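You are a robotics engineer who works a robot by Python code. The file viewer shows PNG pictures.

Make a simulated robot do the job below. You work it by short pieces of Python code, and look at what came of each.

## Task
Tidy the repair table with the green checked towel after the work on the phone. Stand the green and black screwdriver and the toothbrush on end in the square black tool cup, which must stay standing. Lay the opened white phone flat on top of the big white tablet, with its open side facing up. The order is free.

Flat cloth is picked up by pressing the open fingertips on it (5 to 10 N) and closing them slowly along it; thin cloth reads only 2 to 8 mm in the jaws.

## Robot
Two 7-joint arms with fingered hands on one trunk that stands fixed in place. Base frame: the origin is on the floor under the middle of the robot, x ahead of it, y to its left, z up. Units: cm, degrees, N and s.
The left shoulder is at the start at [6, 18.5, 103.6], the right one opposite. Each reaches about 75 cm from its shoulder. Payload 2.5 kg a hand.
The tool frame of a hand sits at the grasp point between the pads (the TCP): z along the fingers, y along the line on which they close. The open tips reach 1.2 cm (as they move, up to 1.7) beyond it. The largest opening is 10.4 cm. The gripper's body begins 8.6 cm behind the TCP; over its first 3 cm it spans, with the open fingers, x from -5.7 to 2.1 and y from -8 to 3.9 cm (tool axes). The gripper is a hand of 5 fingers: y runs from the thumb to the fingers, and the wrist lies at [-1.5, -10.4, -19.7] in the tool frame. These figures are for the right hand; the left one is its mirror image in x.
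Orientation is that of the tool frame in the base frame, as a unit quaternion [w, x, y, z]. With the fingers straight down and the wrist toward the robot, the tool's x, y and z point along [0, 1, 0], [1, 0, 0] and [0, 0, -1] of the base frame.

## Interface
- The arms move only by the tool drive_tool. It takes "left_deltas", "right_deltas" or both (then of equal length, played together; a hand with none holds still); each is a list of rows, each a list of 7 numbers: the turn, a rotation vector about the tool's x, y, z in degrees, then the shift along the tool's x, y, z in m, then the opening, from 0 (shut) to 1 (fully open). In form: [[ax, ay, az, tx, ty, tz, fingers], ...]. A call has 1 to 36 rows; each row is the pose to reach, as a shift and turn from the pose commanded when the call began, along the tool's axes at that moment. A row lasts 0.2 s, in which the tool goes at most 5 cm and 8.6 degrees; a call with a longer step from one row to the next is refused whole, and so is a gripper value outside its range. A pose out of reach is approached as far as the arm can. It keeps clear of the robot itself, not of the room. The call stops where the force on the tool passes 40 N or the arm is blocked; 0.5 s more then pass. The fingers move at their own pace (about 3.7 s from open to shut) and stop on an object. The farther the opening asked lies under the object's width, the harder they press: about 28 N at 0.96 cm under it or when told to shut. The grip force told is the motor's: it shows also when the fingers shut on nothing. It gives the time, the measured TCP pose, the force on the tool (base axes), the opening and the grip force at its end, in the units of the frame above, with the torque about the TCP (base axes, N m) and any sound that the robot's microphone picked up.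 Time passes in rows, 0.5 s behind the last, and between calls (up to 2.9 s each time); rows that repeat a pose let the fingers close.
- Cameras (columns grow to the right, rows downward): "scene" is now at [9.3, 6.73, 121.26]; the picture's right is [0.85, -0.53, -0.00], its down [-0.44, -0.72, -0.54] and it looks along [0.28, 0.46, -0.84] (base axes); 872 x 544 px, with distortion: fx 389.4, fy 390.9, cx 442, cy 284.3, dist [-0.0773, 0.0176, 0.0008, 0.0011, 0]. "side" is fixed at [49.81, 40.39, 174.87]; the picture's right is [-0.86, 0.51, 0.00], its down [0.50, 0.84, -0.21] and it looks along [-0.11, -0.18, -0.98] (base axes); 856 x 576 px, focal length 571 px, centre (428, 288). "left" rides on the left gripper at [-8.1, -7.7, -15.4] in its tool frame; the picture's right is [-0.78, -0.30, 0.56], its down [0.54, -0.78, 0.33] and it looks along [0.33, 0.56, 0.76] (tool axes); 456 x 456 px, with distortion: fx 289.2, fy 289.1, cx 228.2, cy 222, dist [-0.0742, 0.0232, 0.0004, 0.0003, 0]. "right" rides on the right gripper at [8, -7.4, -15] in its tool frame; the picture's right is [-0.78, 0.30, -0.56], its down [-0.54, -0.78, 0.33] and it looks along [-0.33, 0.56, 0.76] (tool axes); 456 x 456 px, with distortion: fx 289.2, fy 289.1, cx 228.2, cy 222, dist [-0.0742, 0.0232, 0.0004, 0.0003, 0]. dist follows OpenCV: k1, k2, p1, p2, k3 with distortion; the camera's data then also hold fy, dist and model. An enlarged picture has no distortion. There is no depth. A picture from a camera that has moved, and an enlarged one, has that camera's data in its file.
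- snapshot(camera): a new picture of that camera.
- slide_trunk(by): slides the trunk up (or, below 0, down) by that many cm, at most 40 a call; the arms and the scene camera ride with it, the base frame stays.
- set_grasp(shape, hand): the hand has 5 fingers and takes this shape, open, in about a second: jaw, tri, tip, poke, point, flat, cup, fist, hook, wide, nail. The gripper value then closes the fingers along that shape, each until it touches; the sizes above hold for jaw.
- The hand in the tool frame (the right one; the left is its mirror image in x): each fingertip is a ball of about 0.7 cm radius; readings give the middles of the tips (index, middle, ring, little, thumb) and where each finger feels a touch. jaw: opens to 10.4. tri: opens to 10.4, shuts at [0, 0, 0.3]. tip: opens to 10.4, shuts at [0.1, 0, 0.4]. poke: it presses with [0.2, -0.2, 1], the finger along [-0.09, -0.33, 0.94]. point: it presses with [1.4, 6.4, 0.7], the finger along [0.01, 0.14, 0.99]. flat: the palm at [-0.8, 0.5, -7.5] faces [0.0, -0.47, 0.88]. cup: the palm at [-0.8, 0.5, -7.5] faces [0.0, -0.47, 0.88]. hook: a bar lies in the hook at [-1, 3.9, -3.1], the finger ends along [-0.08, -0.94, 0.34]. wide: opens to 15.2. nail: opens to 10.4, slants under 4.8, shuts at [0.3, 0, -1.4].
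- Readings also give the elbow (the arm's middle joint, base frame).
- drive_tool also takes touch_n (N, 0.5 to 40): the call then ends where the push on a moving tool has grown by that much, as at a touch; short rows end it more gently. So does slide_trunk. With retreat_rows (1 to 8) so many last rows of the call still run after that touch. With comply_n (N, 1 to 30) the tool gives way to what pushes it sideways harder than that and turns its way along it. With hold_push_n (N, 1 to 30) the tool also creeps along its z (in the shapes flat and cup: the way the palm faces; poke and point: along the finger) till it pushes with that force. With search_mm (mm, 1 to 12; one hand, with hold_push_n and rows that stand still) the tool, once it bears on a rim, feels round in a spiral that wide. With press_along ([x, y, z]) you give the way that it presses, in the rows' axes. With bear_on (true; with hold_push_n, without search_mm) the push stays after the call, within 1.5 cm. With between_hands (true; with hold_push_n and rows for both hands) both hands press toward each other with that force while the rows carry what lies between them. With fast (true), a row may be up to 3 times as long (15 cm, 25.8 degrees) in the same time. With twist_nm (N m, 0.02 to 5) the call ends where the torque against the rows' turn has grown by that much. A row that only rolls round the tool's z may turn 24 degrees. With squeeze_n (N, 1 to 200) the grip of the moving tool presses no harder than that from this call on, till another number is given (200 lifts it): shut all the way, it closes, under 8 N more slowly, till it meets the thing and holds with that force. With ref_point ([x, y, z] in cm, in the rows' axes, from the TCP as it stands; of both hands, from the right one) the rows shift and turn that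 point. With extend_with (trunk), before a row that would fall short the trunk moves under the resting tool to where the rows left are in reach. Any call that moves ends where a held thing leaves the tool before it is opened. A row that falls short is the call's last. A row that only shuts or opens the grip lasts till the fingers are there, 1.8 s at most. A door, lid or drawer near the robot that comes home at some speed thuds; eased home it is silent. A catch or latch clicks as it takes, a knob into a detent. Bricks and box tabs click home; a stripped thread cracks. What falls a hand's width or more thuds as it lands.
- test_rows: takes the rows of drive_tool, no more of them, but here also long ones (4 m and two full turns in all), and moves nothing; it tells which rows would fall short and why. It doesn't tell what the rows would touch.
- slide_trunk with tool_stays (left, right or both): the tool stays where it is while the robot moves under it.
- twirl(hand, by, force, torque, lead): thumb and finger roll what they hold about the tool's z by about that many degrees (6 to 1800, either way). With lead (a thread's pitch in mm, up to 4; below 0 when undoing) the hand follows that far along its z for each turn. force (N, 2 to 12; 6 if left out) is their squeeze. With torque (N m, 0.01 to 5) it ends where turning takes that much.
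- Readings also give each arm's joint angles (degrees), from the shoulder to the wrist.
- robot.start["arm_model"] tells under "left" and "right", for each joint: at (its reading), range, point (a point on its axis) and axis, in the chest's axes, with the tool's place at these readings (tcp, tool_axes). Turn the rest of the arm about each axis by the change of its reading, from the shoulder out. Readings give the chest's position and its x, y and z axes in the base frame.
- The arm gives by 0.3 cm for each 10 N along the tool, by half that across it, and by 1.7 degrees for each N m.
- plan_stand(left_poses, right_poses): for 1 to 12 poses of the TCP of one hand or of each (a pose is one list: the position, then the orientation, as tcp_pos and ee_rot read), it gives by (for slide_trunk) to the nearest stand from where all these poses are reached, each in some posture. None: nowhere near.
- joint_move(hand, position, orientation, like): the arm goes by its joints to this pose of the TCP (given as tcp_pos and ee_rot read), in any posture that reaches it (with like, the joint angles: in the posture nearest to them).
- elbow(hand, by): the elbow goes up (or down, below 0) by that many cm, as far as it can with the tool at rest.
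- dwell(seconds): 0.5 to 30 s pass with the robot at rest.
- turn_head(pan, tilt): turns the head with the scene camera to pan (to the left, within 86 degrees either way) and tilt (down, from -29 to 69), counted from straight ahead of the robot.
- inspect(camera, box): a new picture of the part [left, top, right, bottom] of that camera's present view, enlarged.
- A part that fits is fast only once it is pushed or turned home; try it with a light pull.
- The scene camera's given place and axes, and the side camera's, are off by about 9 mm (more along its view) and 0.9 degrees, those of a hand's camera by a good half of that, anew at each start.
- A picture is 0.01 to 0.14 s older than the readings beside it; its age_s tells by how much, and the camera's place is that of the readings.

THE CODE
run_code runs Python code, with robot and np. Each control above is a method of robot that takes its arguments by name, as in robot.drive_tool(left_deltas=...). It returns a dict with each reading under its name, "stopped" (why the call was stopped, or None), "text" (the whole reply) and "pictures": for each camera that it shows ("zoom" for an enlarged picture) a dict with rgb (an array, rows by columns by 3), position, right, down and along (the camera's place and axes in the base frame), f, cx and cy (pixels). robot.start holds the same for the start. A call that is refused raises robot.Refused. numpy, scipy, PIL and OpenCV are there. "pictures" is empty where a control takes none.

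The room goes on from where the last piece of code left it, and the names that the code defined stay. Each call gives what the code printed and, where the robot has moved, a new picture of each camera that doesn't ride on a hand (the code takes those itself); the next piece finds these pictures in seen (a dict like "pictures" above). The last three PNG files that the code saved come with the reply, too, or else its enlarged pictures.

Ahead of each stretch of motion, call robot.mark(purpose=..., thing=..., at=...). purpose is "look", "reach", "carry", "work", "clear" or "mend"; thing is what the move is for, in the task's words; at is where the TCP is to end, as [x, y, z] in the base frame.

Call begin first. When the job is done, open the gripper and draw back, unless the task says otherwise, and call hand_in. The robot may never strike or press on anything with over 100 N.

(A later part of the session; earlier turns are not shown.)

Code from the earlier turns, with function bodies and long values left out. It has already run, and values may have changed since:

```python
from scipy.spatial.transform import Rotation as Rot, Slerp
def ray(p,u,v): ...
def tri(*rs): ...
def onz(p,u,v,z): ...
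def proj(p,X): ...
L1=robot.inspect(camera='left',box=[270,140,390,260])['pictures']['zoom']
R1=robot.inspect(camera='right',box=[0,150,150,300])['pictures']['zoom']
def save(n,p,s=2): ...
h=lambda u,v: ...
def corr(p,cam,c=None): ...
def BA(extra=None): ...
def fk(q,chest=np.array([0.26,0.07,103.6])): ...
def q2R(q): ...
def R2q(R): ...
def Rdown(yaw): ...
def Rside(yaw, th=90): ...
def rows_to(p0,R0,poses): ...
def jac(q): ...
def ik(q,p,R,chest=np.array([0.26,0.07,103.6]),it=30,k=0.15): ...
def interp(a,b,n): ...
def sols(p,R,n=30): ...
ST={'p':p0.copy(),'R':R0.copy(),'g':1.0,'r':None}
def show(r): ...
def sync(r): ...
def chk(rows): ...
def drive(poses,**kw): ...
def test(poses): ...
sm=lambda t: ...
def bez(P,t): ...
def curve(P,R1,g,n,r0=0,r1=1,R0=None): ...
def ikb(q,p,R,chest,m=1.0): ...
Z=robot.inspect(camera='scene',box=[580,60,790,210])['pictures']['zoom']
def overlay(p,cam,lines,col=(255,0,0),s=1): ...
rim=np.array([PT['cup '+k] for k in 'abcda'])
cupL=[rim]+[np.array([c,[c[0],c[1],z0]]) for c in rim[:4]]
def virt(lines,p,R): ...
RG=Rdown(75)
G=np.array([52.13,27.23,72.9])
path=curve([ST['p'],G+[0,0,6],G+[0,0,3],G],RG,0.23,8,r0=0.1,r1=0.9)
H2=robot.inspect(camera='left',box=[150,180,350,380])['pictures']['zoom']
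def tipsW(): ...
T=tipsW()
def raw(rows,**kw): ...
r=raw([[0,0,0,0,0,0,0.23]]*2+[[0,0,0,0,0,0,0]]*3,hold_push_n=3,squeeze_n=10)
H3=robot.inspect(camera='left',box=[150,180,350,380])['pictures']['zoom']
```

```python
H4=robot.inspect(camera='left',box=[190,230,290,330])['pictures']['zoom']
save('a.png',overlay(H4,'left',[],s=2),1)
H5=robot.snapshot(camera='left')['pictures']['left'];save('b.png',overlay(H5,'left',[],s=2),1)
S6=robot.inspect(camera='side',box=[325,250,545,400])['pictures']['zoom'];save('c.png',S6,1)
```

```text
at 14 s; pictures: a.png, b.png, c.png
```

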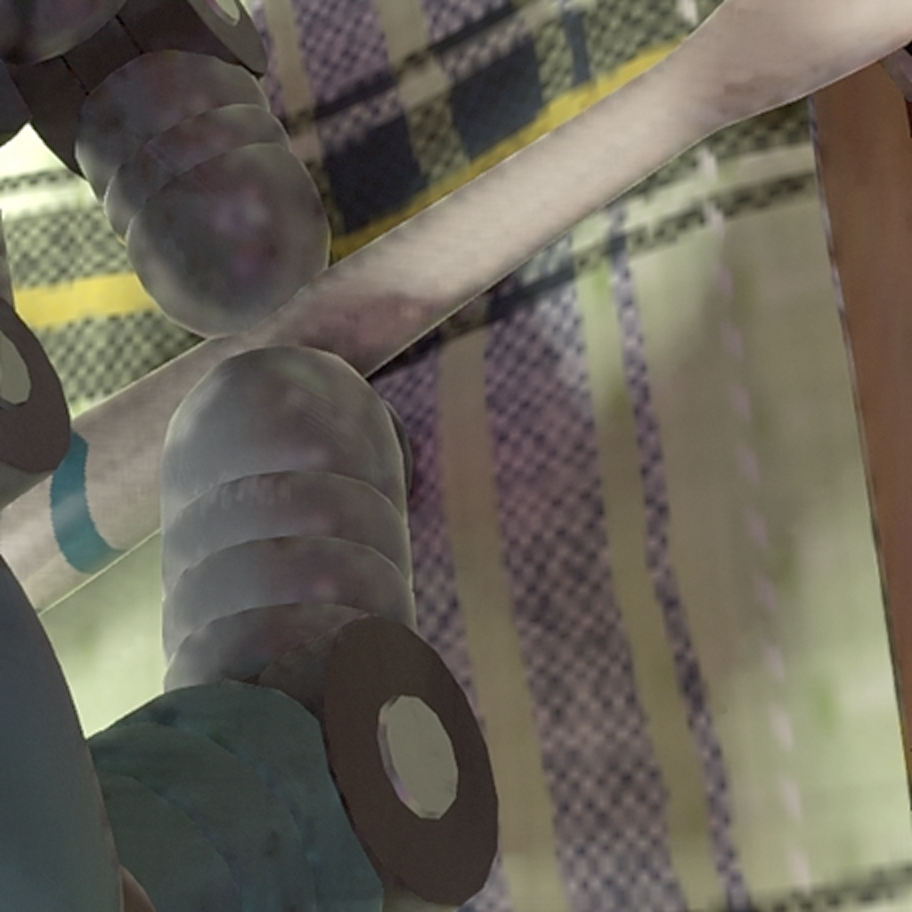

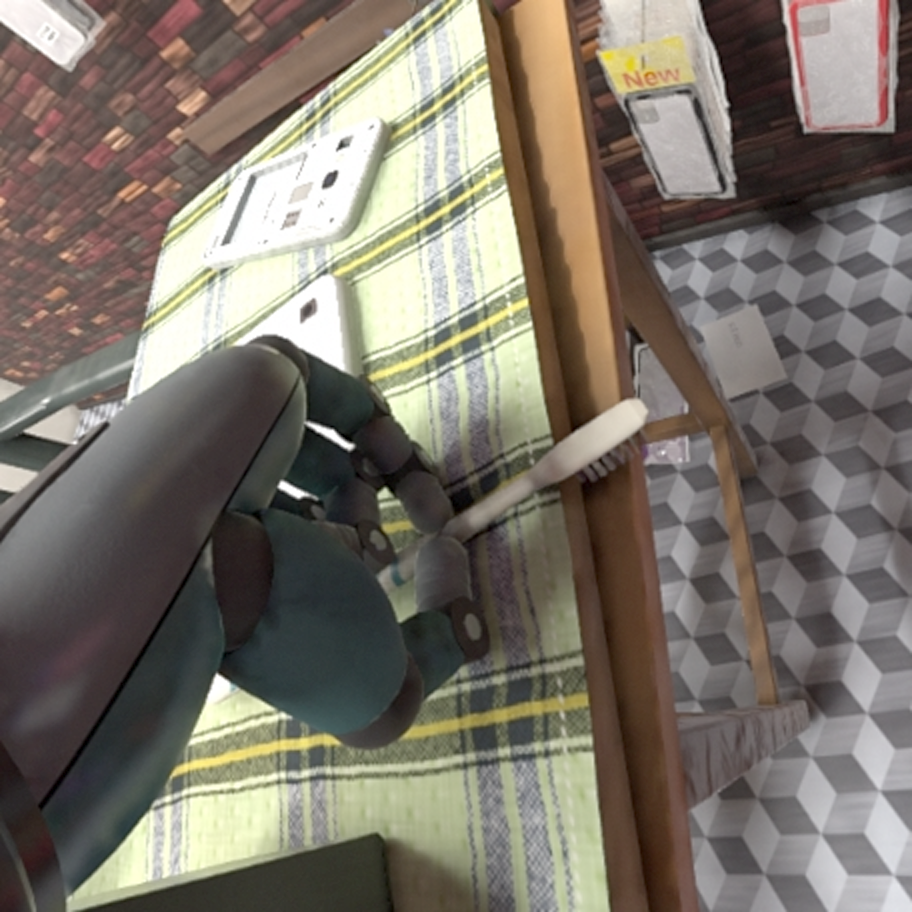

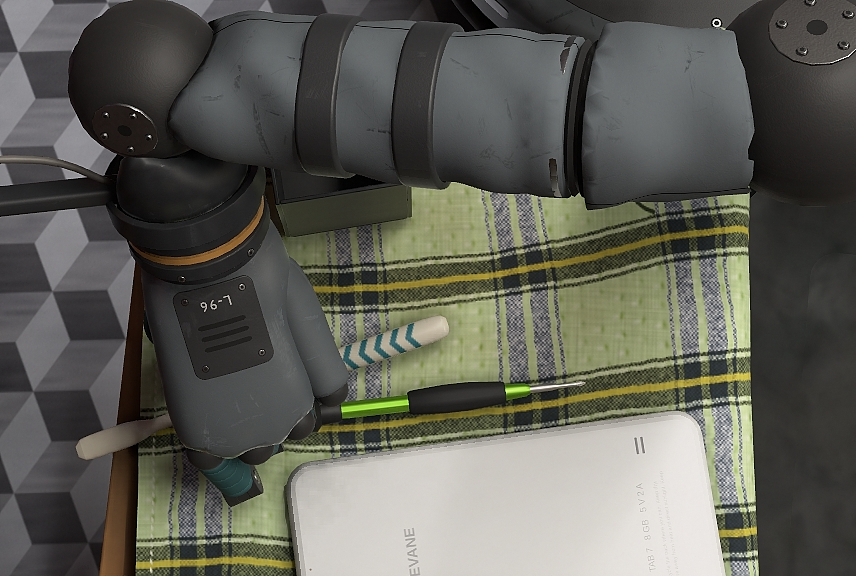

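```python
robot.mark(purpose='carry',thing='toothbrush',at=[42.5,19.5,84.3])
r=raw([[0,0,0,0,0,-z/100,0] for z in (0.4,1.0,1.7,2.4)])
H3=robot.inspect(camera='left',box=[150,180,350,380])['pictures']['zoom']
save('a.png',overlay(H3,'left',tipsW(),s=2),1)
S6=robot.inspect(camera='side',box=[325,250,545,400])['pictures']['zoom'];save('b.png',S6,1)
C6=robot.inspect(camera='scene',box=[520,70,720,230])['pictures']['zoom'];save('c.png',C6,1)
```

```text
stopped None
time 15.6
left_tcp_pos [52.04, 27.41, 74.61]
left_ee_rot [-0.003, 0.131, 0.991, 0.001]
left_wrist_force [1.1, -0.2, 0.4]
left_ft_torque [-0.03, 0.01, 0.03]
left_gripper_width 0.45
left_grip_force 9.8
left_fingertips [[-0.25, 1.1, -1.43], [0.9, -0.23, -5.97], [2.49, -0.45, -6.46], [3.68, -0.54, -6.93], [-0.21, -0.62, -1.61]]
left_joint angles [-59.4, 146.7, 58.0, 81.2, 83.4, -96.9, 114.0]
left_elbow [26.78, 32.06, 97.41]
chest position [0.35, 0.15, 86.41]
 * left_touch [[-0.17, 0.61, -1.1], None, None, None, [-0.28, -0.18, -1.14]]
 * left joints allow a turn about the tool's z of [160.0, 0.0]
at 16 s; pictures: scene, side, a.png, b.png, c.png
```

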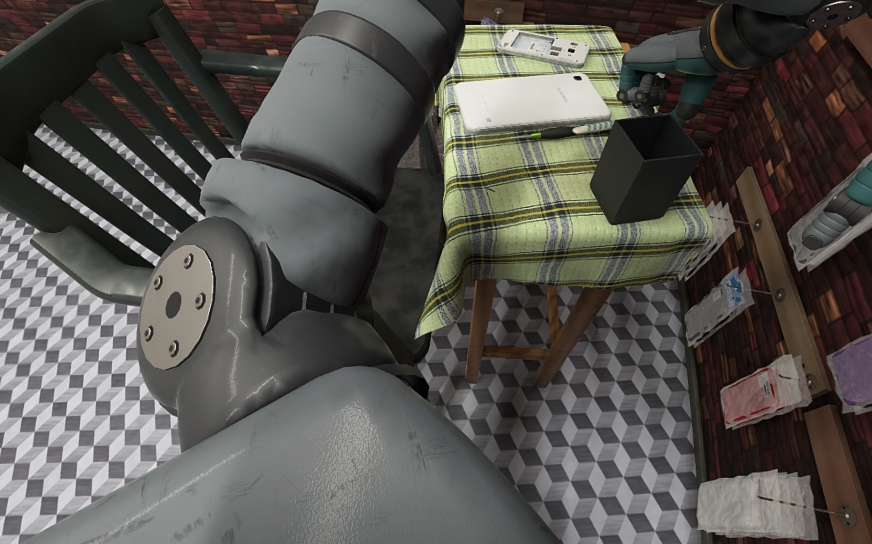

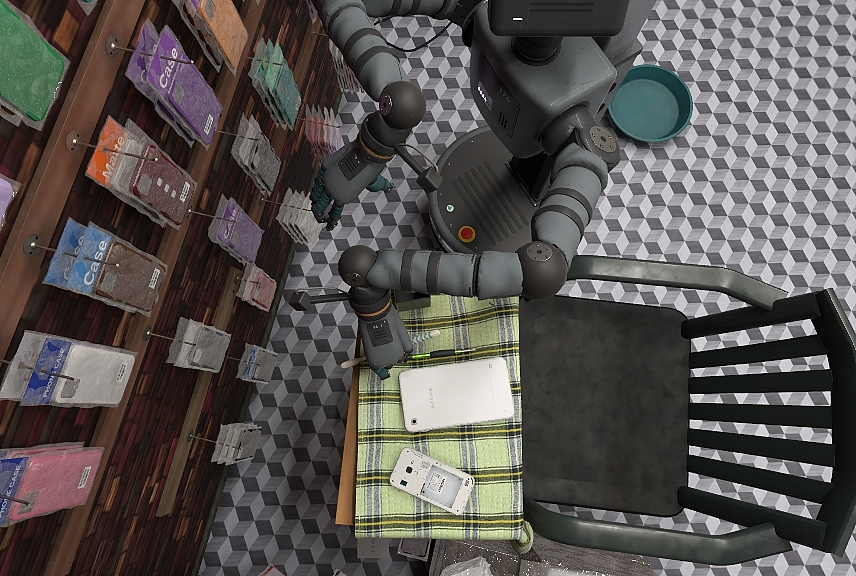

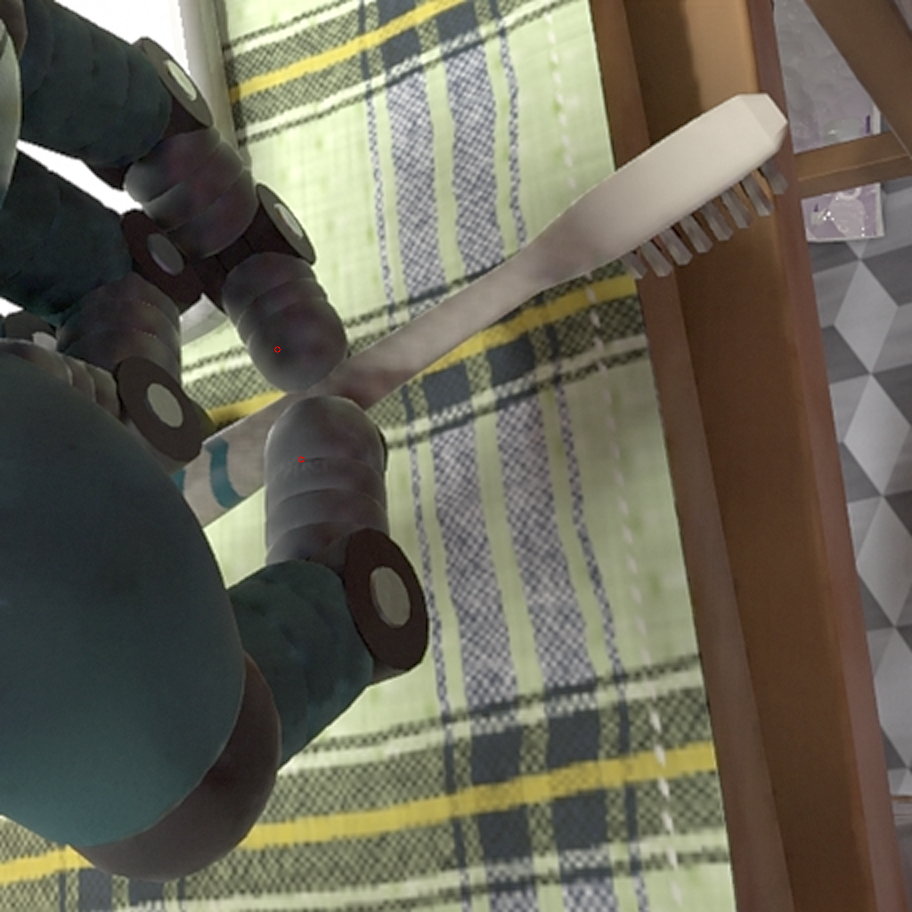

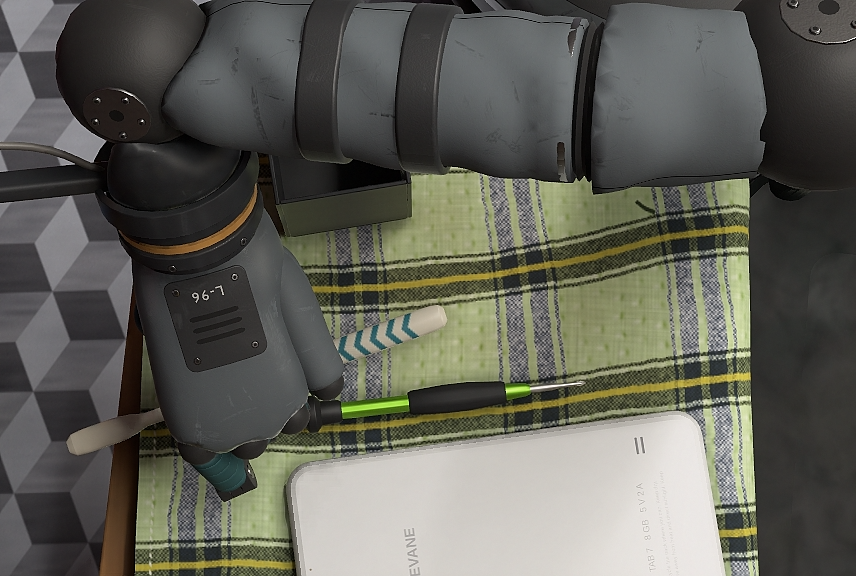

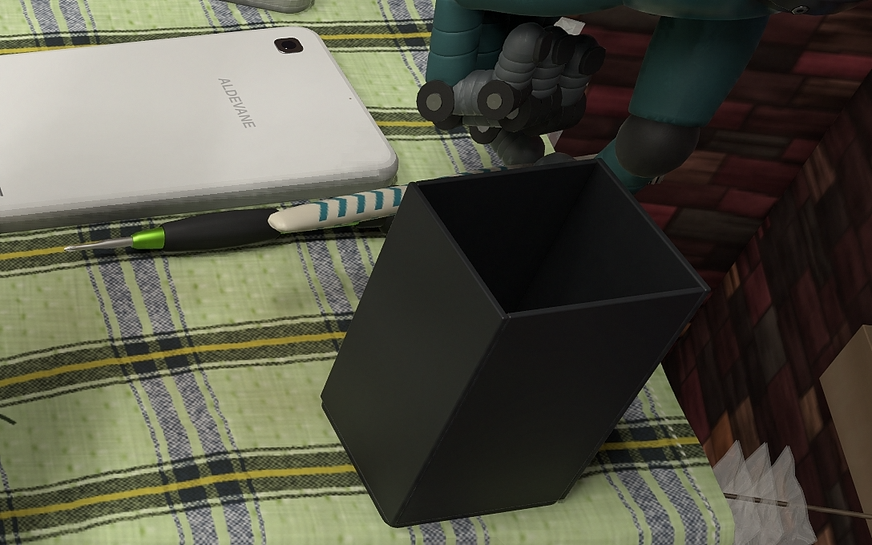

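```python
def toTool(X,p=None,R=None):
    p=ST['p'] if p is None else p;R=ST['R'] if R is None else R
    return R.T@(np.array(X)-p)
E,e=tri(ray(corr(S6,'side'),445,315),ray(corr(C6,'scene'),270,221));print(E,e,toTool(E))
Hh,e=tri(ray(corr(S6,'side'),68,446),ray(corr(H3,'left'),*h(777,112)));print(Hh,e,toTool(Hh))
TBE=toTool(E);TBH=toTool(Hh)
def onx(pic,cam,uv,x,p=None,R=None):
    p=ST['p'] if p is None else p;R=ST['R'] if R is None else R
    o,d=ray(corr(pic,cam),*uv);o=R.T@(o-p);d=R.T@d
    return o+d*(x-o[0])/d[0]
print('shut')
for k,uv,x in [('lit PIP',(435,101),4.9),('lit DIP',(496,101),4.6),('ring DIP',(512,119),3.3),('mid DIP',(545,118),1.7),('idx DIP',(483,131),.4)]: print(k,onx(C6,'scene',uv,x))
for k,uv,x in [('mid DIP',(165,405),0.15),('mid PIP',(5,335),0.1),('idx DIP',(287,220),-1.0),('idx PIP',(178,82),-1.2),('th IP',(390,597),-1.2)]: print(k,onx(H3,'left',h(*uv),x))
print('open 2.4')
pH=np.array([52.65,26.99,83.51]);RH=q2R([0.002,0.184,0.983,-0.002])
for k,uv,x in [('lit PIP',(118,347),4.9),('lit DIP',(156,369),4.6),('ring DIP',(178,382),3.3),('mid DIP',(203,385),1.7),('th IP',(259,475),0.8),('lit MCP',(160,250),5.5)]: print(k,onx(Z,'scene',uv,x,pH,RH))
pH2=np.array([51.95,27.06,73.0]);RH2=q2R([-0.004,0.132,0.991,0.0])
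for k,uv,x in [('mid DIP',(202,383),0.15),('mid PIP',(40,315),0.1),('idx DIP',(262,178),-1.0),('idx PIP',(158,38),-1.2),('th IP',(432,715),-1.2)]: print(k,onx(H2,'left',h(*uv),x,pH2,RH2))
c6=corr(C6,'scene')
print(proj(c6,rim[:4]))
```

```text
[41.69 29.78 76.42] [0.12, 0.12] [10.63 -0.39 -1.74]
[59.37 25.87 75.36] [0.01, 0.01] [-7.47  0.42 -0.79]
shut
lit PIP [ 4.9   0.68 -4.49]
lit DIP [ 4.6  -1.57 -5.74]
ring DIP [ 3.3  -1.29 -4.72]
mid DIP [ 1.7  -1.09 -4.35]
idx DIP [ 0.4   2.48 -1.46]
mid DIP [ 0.15 -0.11 -3.7 ]
mid PIP [ 0.1   0.13 -6.22]
idx DIP [-1.    2.88 -1.36]
idx PIP [-1.2   4.31 -3.48]
th IP [-1.2  -3.02 -2.3 ]
open 2.4
lit PIP [ 4.9   1.45 -4.06]
lit DIP [ 4.6  -0.8  -4.77]
ring DIP [ 3.3  -0.69 -3.85]
mid DIP [ 1.7  -0.18 -3.02]
th IP [ 0.8  -4.2  -1.88]
lit MCP [ 5.5   0.5  -9.04]
mid DIP [ 0.15  0.26 -3.11]
mid PIP [ 0.1   0.4  -5.81]
idx DIP [-1.    3.19 -2.08]
idx PIP [-1.2   4.64 -3.99]
th IP [-1.2  -4.36 -2.61]
[[712.18 289.98]
 [509.43 317.91]
 [415.87 183.8 ]
 [603.43 161.33]]
at 16 s; pictures: none, as the robot has not moved
```

```python
print('floor',tri(ray(corr(L1,'left'),*h(497,386)),ray(corr(R1,'right'),*h(188,538))))
CC0=rim[:4].mean(0);ZR=CC0[2]
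U=(rim[0]-rim[1]+rim[3]-rim[2]);U[2]=0;print(np.linalg.norm(U)/2);U/=np.linalg.norm(U);V=np.cross([0,0,1],U);UP=np.array([0,0,1.])
print(CC0,U,V)
def cupP(u,v,z): return np.array([CC0[0],CC0[1],z])+u*U+v*V
def cupUV(X): X=np.array(X)-CC0;return np.array([X@U,X@V,X[2]+ZR])
def align(R,a_tool,a_w):
    a=R@a_tool/np.linalg.norm(a_tool);b=a_w/np.linalg.norm(a_w);c=np.cross(a,b)
    return Rot.from_rotvec(c/np.linalg.norm(c)*np.arctan2(np.linalg.norm(c),a@b)).as_matrix()@R
foot=cupP(0.15,1.2,73.3);atrim=cupP(1.9,1.9,ZR)
ax=(atrim-foot)/np.linalg.norm(atrim-foot)
RI=align(Rside(-21.8),TBH-TBE,ax);PI_=foot-RI@TBE
hov=cupP(1.1,1.0,ZR+1.3)-RI@TBE
print(RI,PI_,hov,np.degrees(Rot.from_matrix(ST['R'].T@RI).magnitude()))
path=curve([ST['p'],ST['p']+[-1,1,16],[49,28,96],hov+[0,1,2.5],hov],RI,0,27,r0=0.08,r1=0.98)
test(path+[(hov*(1-t)+PI_*t,RI,0) for t in (.3,.6,1,1.1)])
q=np.array(ST['r']['left_joint angles']);ch=np.array(ST['r']['chest position'])
for i,(p,R,g) in enumerate(path+[(PI_,RI,0)]):
    q,e=ik(q,p,R,ch,it=15,k=0.05)
    if i%2==1: print(p.round(1),'end',cupUV(p+R@TBE).round(1),'head',(p+R@TBH).round(0),q.round(0),round(e,1),fk(q,ch)[2][3].round(0),fk(q,ch)[2][5].round(0))
```

```text
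floor (array([45.69, 22.22, 73.19]), [0.04, 0.04])
5.823875297089353
[42.08 20.68 81.43] [ 0.93 -0.37  0.  ] [ 0.37  0.93 -0.  ]
[[-0.2   0.92 -0.34]
 [-0.06 -0.36 -0.93]
 [-0.98 -0.17  0.13]] [44.58 20.66 83.85] [45.39 20.12 93.28] 122.44682754372187
(31, np.float64(7.55), np.float64(3.79))
left hand would fall short: row 23, 24, 25, 26, 27, 28, 29, 30, 31 (row 23: joint 1, 5 at its end (1 is at the shoulder); short by 0.7 cm and 7.0 degrees; another posture of the arm reaches the last pose; with extend_with the robot looks for a place from which the rows are in reach)
[52.  27.5 75.6] end [-3.8  8.3 77.4] head [59. 26. 76.] [-56. 147.  53.  80.  87. -94. 113.] 0.9 [26. 32. 99.] [48. 19. 95.]
[51.8 27.6 78.2] end [-4.1  8.6 79.8] head [59. 26. 79.] [-52. 147.  52.  80.  90. -94. 110.] 0.5 [ 25.  32. 100.] [47. 19. 98.]
[51.4 27.7 81.7] end [-4.6  9.3 82.7] head [59. 26. 83.] [-44. 145.  49.  80.  96. -91. 104.] 0.0 [ 23.  33. 102.] [ 46.  21. 102.]
[50.9 27.7 85.5] end [-5.2 10.  85.4] head [58. 25. 87.] [-38. 141.  49.  80. 101. -87.  96.] 0.0 [ 21.  34. 103.] [ 44.  24. 106.]
[50.2 27.4 88.9] end [-5.6 10.5 87.4] head [57. 25. 92.] [-33. 135.  50.  79. 108. -84.  88.] 0.0 [ 18.  36. 103.] [ 41.  28. 109.]
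[49.3 26.7 91.6] end [-5.5 10.4 88.3] head [55. 24. 96.] [-31. 128.  52.  78. 116. -81.  80.] 0.0 [ 16.  39. 101.] [ 39.  32. 111.]
[48.3 25.5 93.5] end [-5.   9.6 88.3] head [53. 23. 98.] [-31. 122.  55.  78. 125. -77.  72.] 0.0 [15. 41. 99.] [ 38.  36. 110.]
[47.4 24.2 94.4] end [-4.1  8.1 87.5] head [ 52.  22. 100.] [-33. 115.  57.  79. 135. -72.  63.] 0.0 [14. 42. 97.] [ 37.  39. 107.]
[46.5 22.7 94.7] end [-2.8  6.2 86.3] head [ 50.  21. 101.] [-39. 111.  58.  81. 148. -66.  52.] 0.0 [14. 43. 94.] [ 38.  41. 103.]
[45.9 21.6 94.5] end [-1.5  4.2 85. ] head [ 49.  21. 101.] [-46. 108.  60.  81. 162. -63.  39.] 0.0 [14. 44. 93.] [39. 42. 99.]
[45.6 20.7 94.1] end [-0.2  2.6 83.9] head [ 48.  21. 101.] [-66. 107.  80.  80. 164. -64.  31.] 1.8 [15. 44. 90.] [40. 42. 96.]
[45.4 20.3 93.6] end [ 0.7  1.5 83.2] head [ 48.  21. 101.] [-66. 109.  80.  77. 164. -66.  22.] 5.8 [16. 43. 90.] [41. 43. 97.]
[45.4 20.1 93.3] end [ 1.1  1.  82.8] head [ 48.  21. 100.] [-66. 110.  81.  75. 164. -68.  18.] 7.6 [16. 43. 91.] [41. 43. 98.]
[44.6 20.7 83.8] end [ 0.2  1.2 73.3] head [47. 22. 91.] [-66. 109.  68.  74. 164. -69.  -0.] 11.6 [16. 43. 90.] [41. 45. 92.]
at 16 s; pictures: scene, side
```

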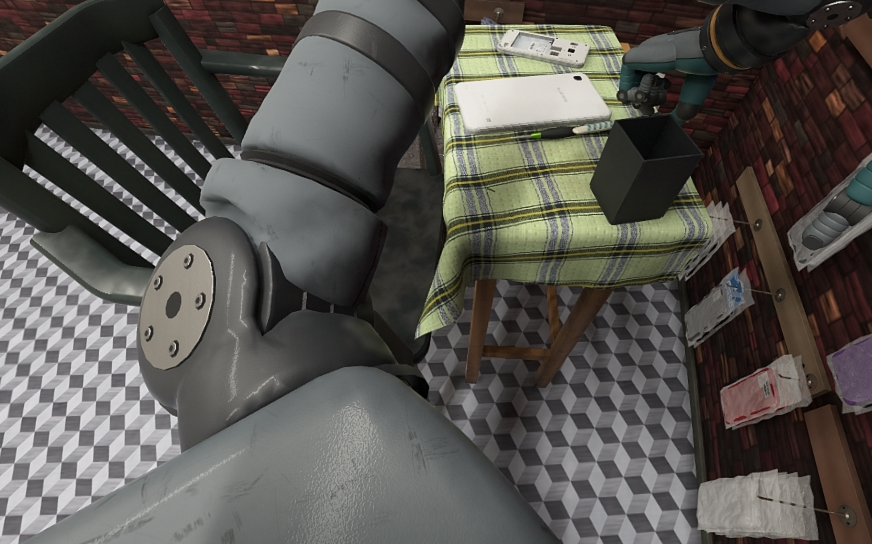

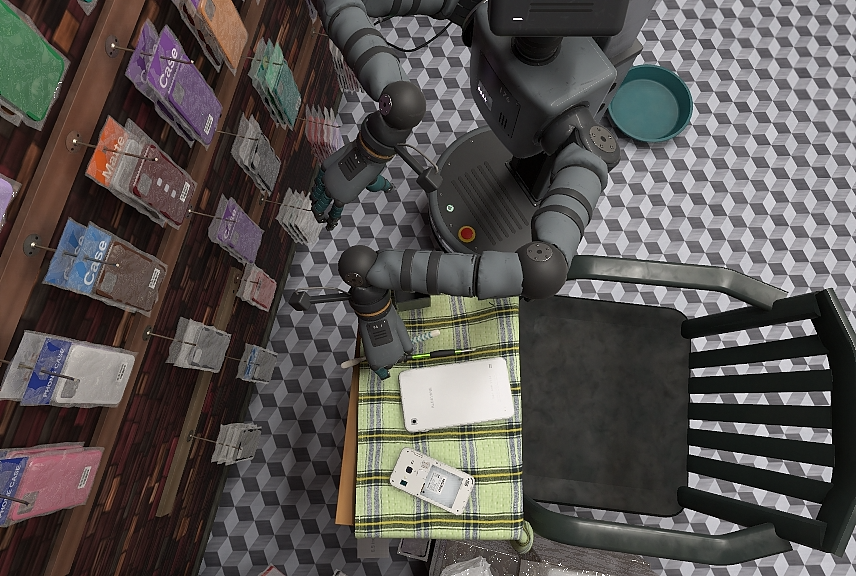

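```python
def tst(poses):
    rows=rows_to(ST['p'],ST['R'],poses);return robot.test_rows(left_deltas=rows)['text'].split('\n')[0][:170]
for yw in (-15,-8,0,8,15,23,30):
    RI=align(Rside(yw),TBH-TBE,ax);PI_=foot-RI@TBE
    hov=cupP(1.1,1.0,ZR+1.3)-RI@TBE
    path=curve([ST['p'],ST['p']+[-1,1,16],[49,28,96],hov+[0,1,2.5],hov],RI,0,25,r0=0.08,r1=0.98)
    print(yw,tst(path+[(hov*(1-t)+PI_*t,RI,0) for t in (.2,.4,.6,.8,1,1.1)]))
    q=np.array(ST['r']['left_joint angles'])
    for i,(p,R,g) in enumerate(path+[(hov*(1-t)+PI_*t,RI,0) for t in (.2,.4,.6,.8,1)]):
        q,e=ik(q,p,R,ch,it=15,k=0.05)
        if i in (24,29): print('    ',q.round(0),round(e,1),fk(q,ch)[2][3].round(0),fk(q,ch)[2][5].round(0))
```

```text
-15 left hand would fall short: row 22, 23, 24, 25, 26, 27, 28, 29, 30, 31 (row 22: joint 1, 5 at its end (1 is at the shoulder); short by 0.5 cm and 5.0 degrees; another pos
     [-66. 105.  79.  84. 164. -58.  20.] 6.1 [14. 44. 90.] [39. 42. 95.]
     [-66. 104.  65.  82. 164. -60.  -0.] 10.6 [14. 44. 89.] [40. 44. 89.]
-8 left hand would fall short: row 23, 24, 25, 26, 27, 28, 29, 30, 31 (row 23: joint 1, 5 at its end (1 is at the shoulder); short by 0.4 cm and 3.0 degrees; another posture
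     [-66. 100.  77.  93. 164. -48.  24.] 4.0 [12. 45. 89.] [37. 41. 94.]
     [-66.  99.  63.  91. 164. -50.   0.] 9.6 [12. 45. 88.] [37. 43. 87.]
0 left hand would fall short: row 26, 27, 28, 29, 30, 31 (row 26: joint 1, 5 at its end (1 is at the shoulder); short by 1.0 cm and 0.0 degrees; another posture of the arm 
     [-51.  96.  60. 102. 164. -38.  30.] 1.7 [10. 45. 89.] [35. 40. 93.]
     [-66.  93.  60. 102. 164. -38.   3.] 8.1 [ 9. 45. 87.] [35. 41. 84.]
8 every row is in reach
     [-21.  93.  33. 110. 154. -28.  44.] 0.0 [ 9. 45. 88.] [33. 38. 93.]
     [ -4.  72.  12. 112. 132. -33.  44.] 0.0 [ 7. 44. 78.] [32. 38. 84.]
15 every row is in reach
     [ -4.  88.  21. 116. 123. -25.  72.] 0.0 [ 8. 45. 86.] [31. 36. 94.]
     [ -4.  60.  19. 119. 102. -38.  68.] 0.0 [ 7. 42. 74.] [30. 37. 84.]
23 every row is in reach
     [ -0.  84.  22. 123.  90. -29. 103.] 0.0 [ 8. 45. 85.] [29. 34. 94.]
     [ -7.  59.  22. 127.  82. -36.  87.] 0.0 [ 6. 42. 73.] [28. 35. 85.]
30 every row is in reach
     [  2.  84.  22. 129.  70. -34. 123.] 0.0 [ 8. 45. 85.] [27. 32. 94.]
     [ -6.  55.  22. 132.  63. -41. 102.] 0.0 [ 7. 41. 72.] [27. 32. 85.]
at 16 s; pictures: scene, side
```

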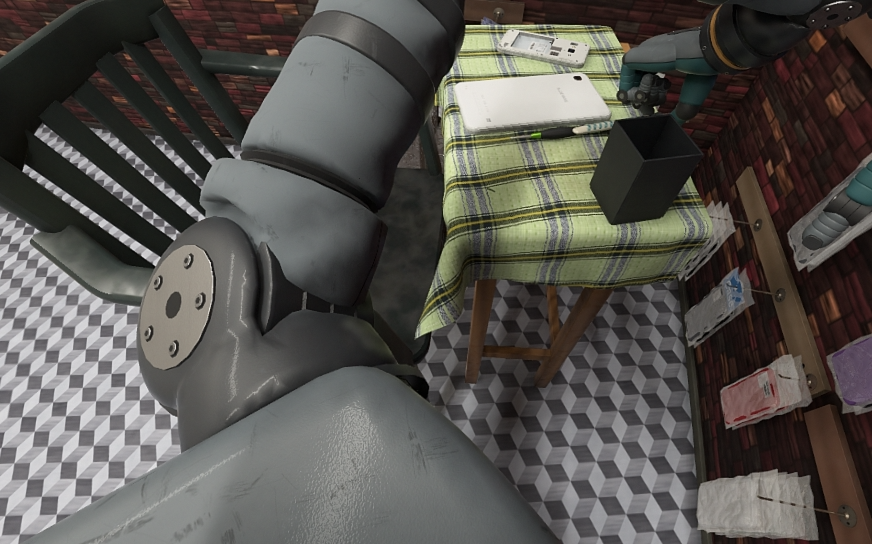

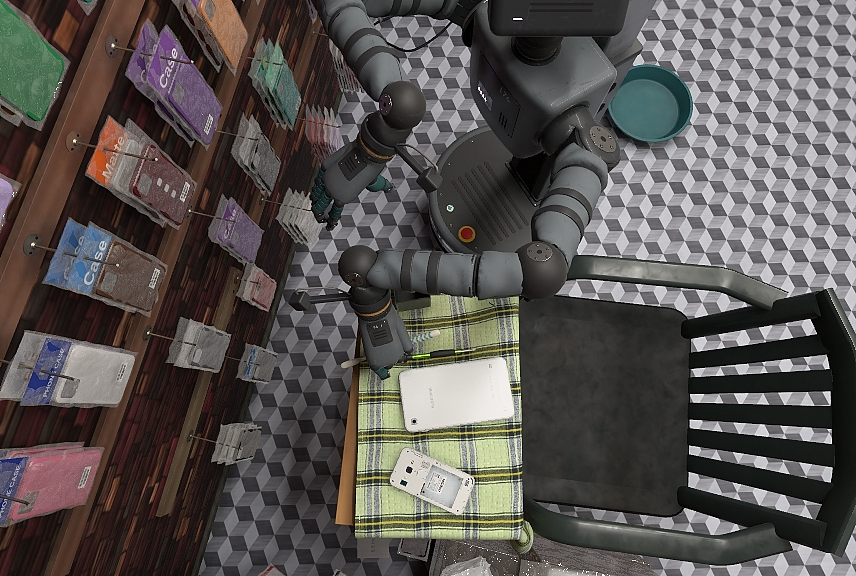

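```python
def rbez(Rs,t):
    Rs=list(Rs)
    while len(Rs)>1: Rs=[Slerp([0,1],Rot.from_matrix([a,b]))(t).as_matrix() for a,b in zip(Rs,Rs[1:])]
    return Rs[0]
def curve2(P,Rs,g,n,r0=0,r1=1):
    return [(bez(P,sm(t)),rbez(Rs,float(sm((t-r0)/(r1-r0)))),g(t) if callable(g) else g) for t in np.linspace(0,1,n+1)[1:]]
for up in (12,16):
  for yw in (-22,-12,0):
    for via in (20,45):
        RI=align(Rside(yw),TBH-TBE,ax);PI_=foot-RI@TBE
        hov=cupP(1.1,1.0,ZR+1.3)-RI@TBE;ps=ST['p']+[0,0,up];c2=ch+[0,0,up]
        path=curve2([ps,[48,28,93],hov+[-2,2,1.5],hov],[ST['R'],Rside(via,85),RI],0,28)
        q=np.array(ST['r']['left_joint angles']);em=0
        for i,(p,R,g) in enumerate(path+[(hov*(1-t)+PI_*t,RI,0) for t in (.2,.4,.6,.8,1)]):
            q,e=ik(q,p,R,c2,it=15,k=0.05);em=max(em,e)
        print(up,yw,via,q.round(0),round(em,1),fk(q,c2)[2][3].round(0),fk(q,c2)[2][5].round(0))
```

```text
12 -22 20 [ 26.  33.   8.  66. 117. -93.  21.] 0.3 [18. 34. 79.] [42. 43. 81.]
12 -22 45 [ 26.  33.   8.  66. 117. -93.  21.] 0.4 [18. 34. 79.] [42. 43. 81.]
12 -12 20 [ 16.  33.  14.  80. 113. -83.  27.] 0.3 [14. 33. 77.] [38. 42. 82.]
12 -12 45 [ 16.  33.  14.  80. 113. -83.  27.] 0.4 [14. 33. 77.] [38. 42. 82.]
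12 0 20 [  6.  31.  19.  95. 107. -70.  33.] 0.3 [11. 33. 76.] [34. 40. 83.]
12 0 45 [  6.  31.  19.  95. 107. -70.  33.] 0.4 [11. 33. 76.] [34. 40. 83.]
16 -22 20 [ 26.  31.   7.  58. 115. -95.  13.] 0.3 [18. 33. 83.] [42. 43. 81.]
16 -22 45 [ 26.  31.   7.  58. 115. -95.  13.] 0.4 [18. 33. 83.] [42. 43. 81.]
16 -12 20 [ 16.  31.  13.  74. 112. -84.  19.] 0.3 [14. 33. 81.] [38. 42. 82.]
16 -12 45 [ 16.  31.  13.  74. 112. -84.  19.] 0.4 [14. 33. 81.] [38. 42. 82.]
16 0 20 [  5.  28.  18.  89. 107. -71.  25.] 0.3 [10. 32. 79.] [34. 40. 83.]
16 0 45 [  5.  29.  18.  89. 107. -71.  25.] 0.4 [10. 32. 79.] [34. 40. 83.]
at 16 s; pictures: none, as the robot has not moved
```

```python
r=robot.slide_trunk(by=16);sync(r);show(r)
for yw in (-20,-12,0):
    for via in (20,45):
        RI=align(Rside(yw),TBH-TBE,ax);PI_=foot-RI@TBE
        hov=cupP(1.1,1.0,ZR+1.3)-RI@TBE
        path=curve2([ST['p'],[48,28,93],hov+[-2,2,1.5],hov],[ST['R'],Rside(via,85),RI],0,28)
        print(yw,via,chk(rows_to(ST['p'],ST['R'],path)),tst(path+[(hov*(1-t)+PI_*t,RI,0) for t in (.2,.4,.6,.8,1,1.1)]+[(PI_+4*V,RI,0)]))
H3=robot.inspect(camera='left',box=[150,180,350,380])['pictures']['zoom']
save('a.png',overlay(H3,'left',tipsW(),s=2),1)
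```

```text
stopped None
time 18.1
left_tcp_pos [52.12, 27.49, 90.53]
left_ee_rot [-0.003, 0.131, 0.991, 0.001]
left_wrist_force [0.7, 0.4, -0.1]
left_ft_torque [0.0, 0.0, 0.0]
left_gripper_width 0.45
left_grip_force 10.0
left_fingertips [[-0.25, 1.1, -1.43], [0.9, -0.23, -5.97], [2.49, -0.45, -6.46], [3.68, -0.54, -6.93], [-0.21, -0.62, -1.61]]
left_joint angles [-60.0, 146.3, 59.0, 81.6, 82.7, -97.5, 114.2]
left_elbow [26.98, 32.14, 113.47]
chest position [0.47, 0.18, 102.55]
 * left_touch [[-0.18, 0.59, -1.19], None, None, None, [-0.23, -0.1, -1.24]]
-20 20 (28, np.float64(7.45), np.float64(0.74)) left hand would fall short: row 18 (row 18: joint 5 at its end (1 is at the shoulder); short by 0.4 cm and 4.0 degrees; another posture of the arm reaches the last pose; 
-20 45 (28, np.float64(6.96), np.float64(0.74)) every row is in reach
-12 20 (28, np.float64(7.33), np.float64(0.74)) every row is in reach
-12 45 (28, np.float64(6.83), np.float64(0.74)) every row is in reach
0 20 (28, np.float64(7.16), np.float64(0.73)) every row is in reach
0 45 (28, np.float64(6.67), np.float64(0.73)) every row is in reach
at 18 s; pictures: scene, side, a.png
```

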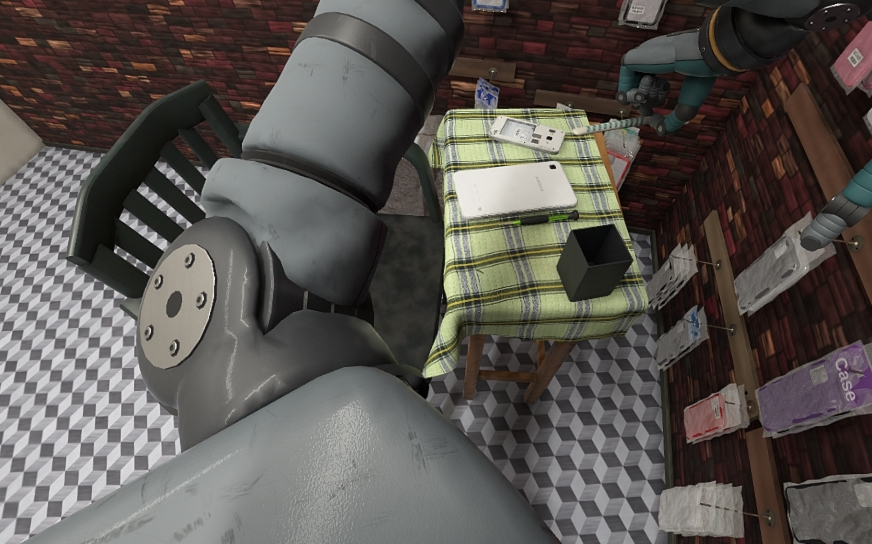

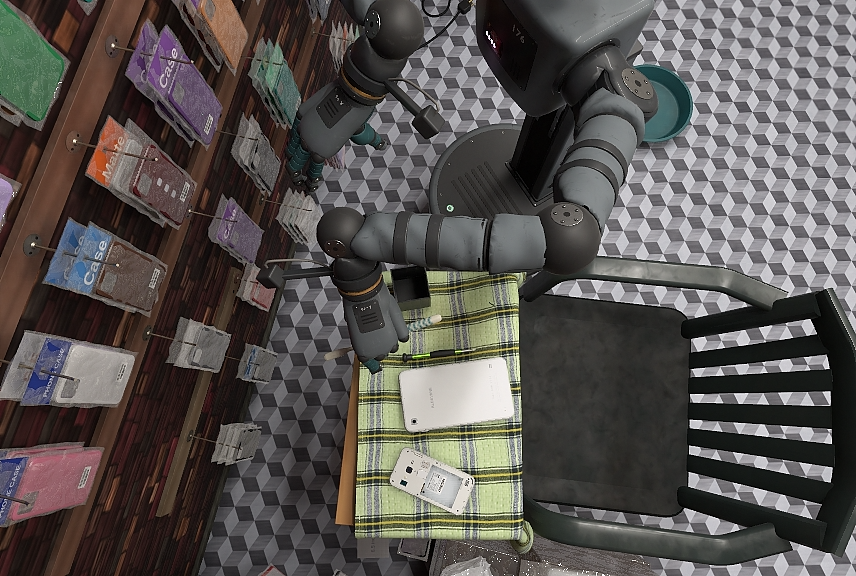

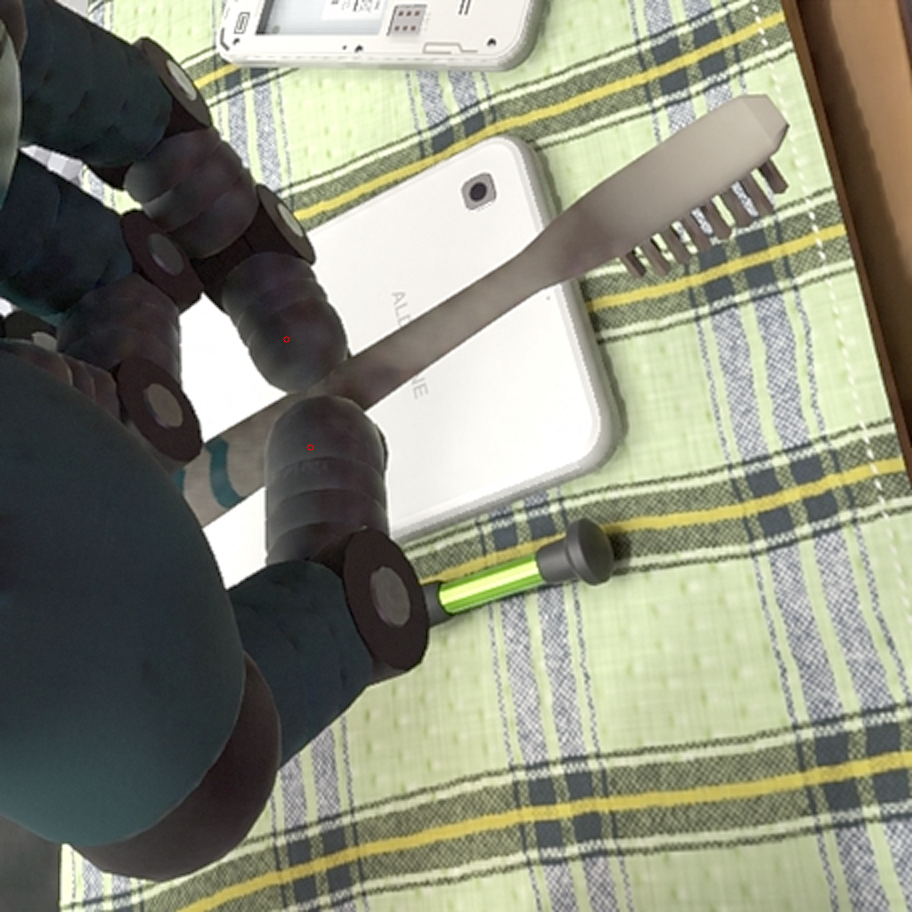

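```python
HSD=H3
RI=align(Rside(-15),TBH-TBE,ax);PI_=foot-RI@TBE
hov=cupP(0.8,0.8,ZR+1.3)-RI@TBE
path=curve2([ST['p'],[48,28,93],hov+[-2,2,1.5],hov],[ST['R'],Rside(48,85),RI],0,28)
t=tst(path+[(hov*(1-t)+PI_*t,RI,0) for t in (.2,.4,.6,.8,1,1.1)]+[(PI_+4*V,RI,0)]);print(t)
zmin=min((p+R@TBE)[2] for p,R,g in path);print(zmin)
if t.startswith('every') and zmin>82.3:
    r=drive(path)
    def look(lines,lb,sb,cb):
        A=robot.inspect(camera='left',box=lb)['pictures']['zoom'];B=robot.inspect(camera='side',box=sb)['pictures']['zoom'];C=robot.inspect(camera='scene',box=cb)['pictures']['zoom']
        save('a.png',overlay(A,'left',lines,s=2),1);save('b.png',overlay(B,'side',lines),1);save('c.png',overlay(C,'scene',lines),1)
        return A,B,C
    W=lambda t:ST['p']+ST['R']@np.array(t)
    A,B,C=look([rim,[W(TBE)],[W(TBH)]],[110,160,350,400],[330,230,500,345],[500,130,740,310])
```

```text
every row is in reach
82.73127073262347
miss [-0.05 -0.07  0.24] 0.32
stopped None
time 23.9
left_tcp_pos [45.12, 19.92, 93.49]
left_ee_rot [-0.409, -0.487, -0.457, 0.622]
left_wrist_force [-1.0, -0.1, -0.3]
left_ft_torque [0.02, 0.03, -0.02]
left_gripper_width 0.44
left_grip_force 10.1
left_fingertips [[-0.25, 1.1, -1.43], [0.9, -0.23, -5.97], [2.49, -0.45, -6.46], [3.68, -0.54, -6.93], [-0.21, -0.62, -1.61]]
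left_joint angles [21.9, 53.6, -9.3, 84.5, 138.5, -66.8, 23.8]
left_elbow [13.9, 40.22, 88.26]
chest position [0.42, 0.24, 102.53]
 * left_touch [[-0.23, 0.57, -1.14], None, None, None, [-0.28, -0.1, -1.1]]
 * left joints allow a turn about the tool's z of [90.0, -90.0]
at 24 s; pictures: scene, side, a.png, b.png, c.png
```

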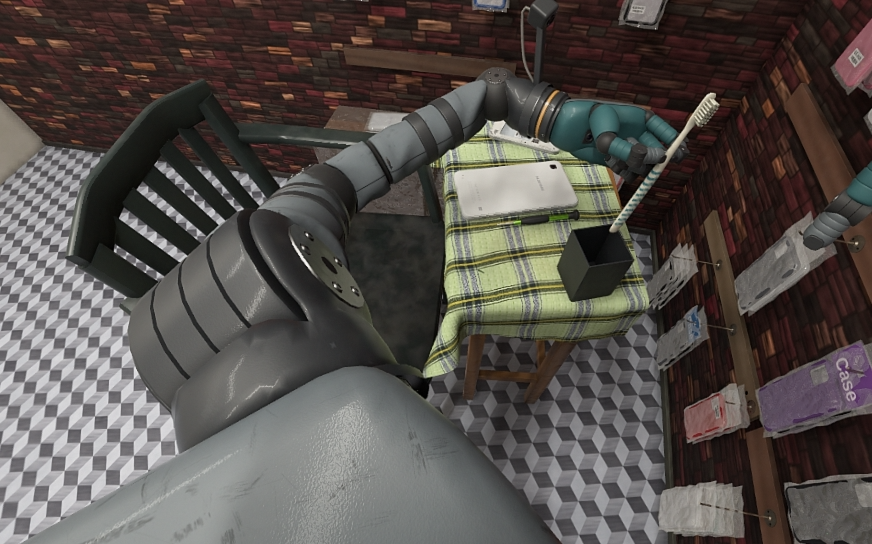

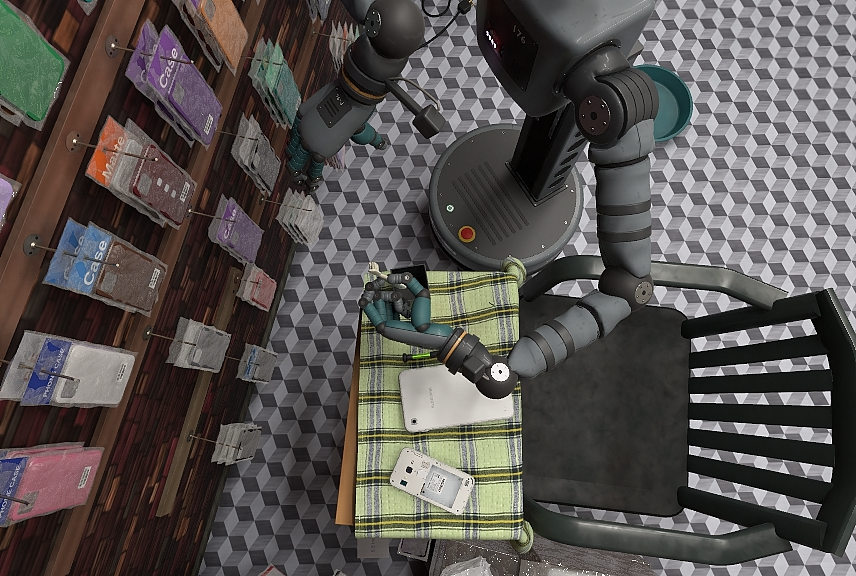

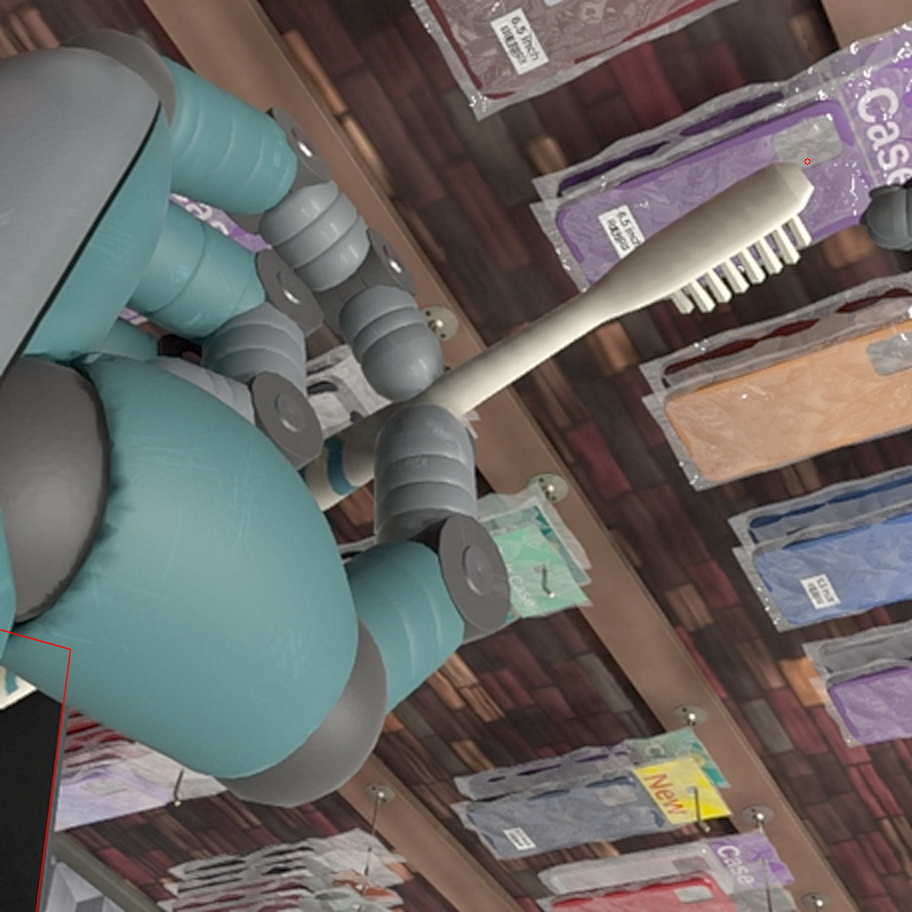

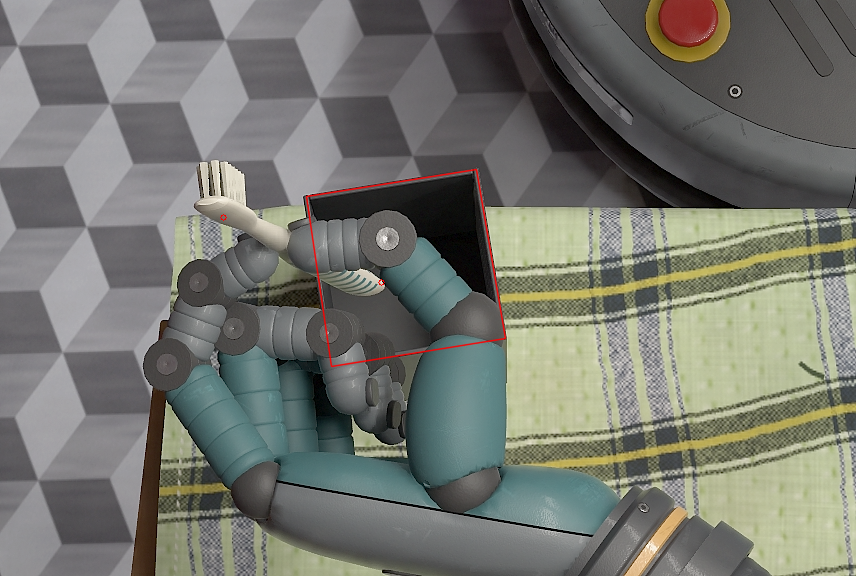

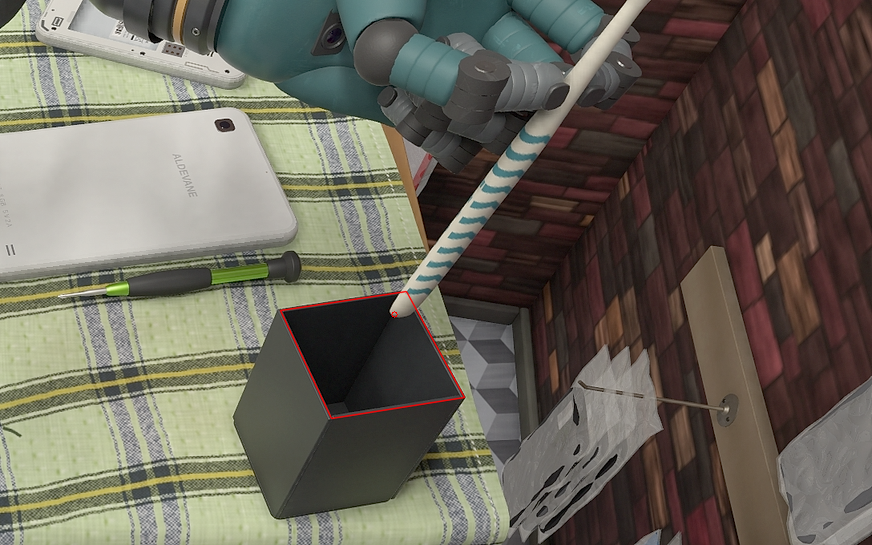

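```python
cb=corr(B,'side');cc=corr(C,'scene')
E,e=tri(ray(cb,380,287),ray(cc,396,315));print(toTool(E),e,cupUV(E))
for k,uv,x in [('mid DIP',(329,332),0.1),('mid PIP',(235,328),0.1),('idx DIP',(198,282),-1.0),('th IP',(387,238),-1.2),('ring DIP front',(372,334),2.5),('lit DIP front',(392,355),4.2),('ring PIP front',(285,345),2.5)]:
    t=onx(B,'side',uv,x);print(k,t,cupUV(PI_+RI@t))
for uv,x in [((345,289),5),((365,295),8)]:
    t=onx(B,'side',uv,x);print('tb back',t,cupUV(PI_+RI@t))
Rr=robot.inspect(camera='right',box=[0,20,260,280])['pictures']['zoom']
VL=virt(cupL,PI_,RI)
save('a.png',overlay(B,'side',VL),1);save('b.png',overlay(C,'scene',VL),1);save('c.png',overlay(Rr,'right',VL+[rim],s=2),1)
```

```text
[10.79 -0.23 -1.84] [0.06, 0.06] [ 0.96  0.8  82.77]
mid DIP [ 0.1  -0.08 -3.85] [ 1.83  4.68 83.32]
mid PIP [ 0.1   2.56 -2.87] [ 4.55  4.04 82.96]
idx DIP [-1.    2.98 -1.38] [ 5.34  2.76 84.13]
th IP [-1.2  -2.73 -1.92] [-0.28  2.63 85.26]
ring DIP front [ 2.5  -0.89 -4.07] [ 0.63  4.49 81.09]
lit DIP front [ 4.2  -1.01 -4.71] [ 0.14  4.88 79.38]
ring PIP front [ 2.5   1.74 -3.56] [ 3.27  4.31 80.68]
tb back [ 5.   -0.1  -2.24] [ 1.26  2.45 78.7 ]
tb back [ 8.   -0.16 -2.28] [ 0.72  2.1  75.77]
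at 24 s; pictures: a.png, b.png, c.png
```

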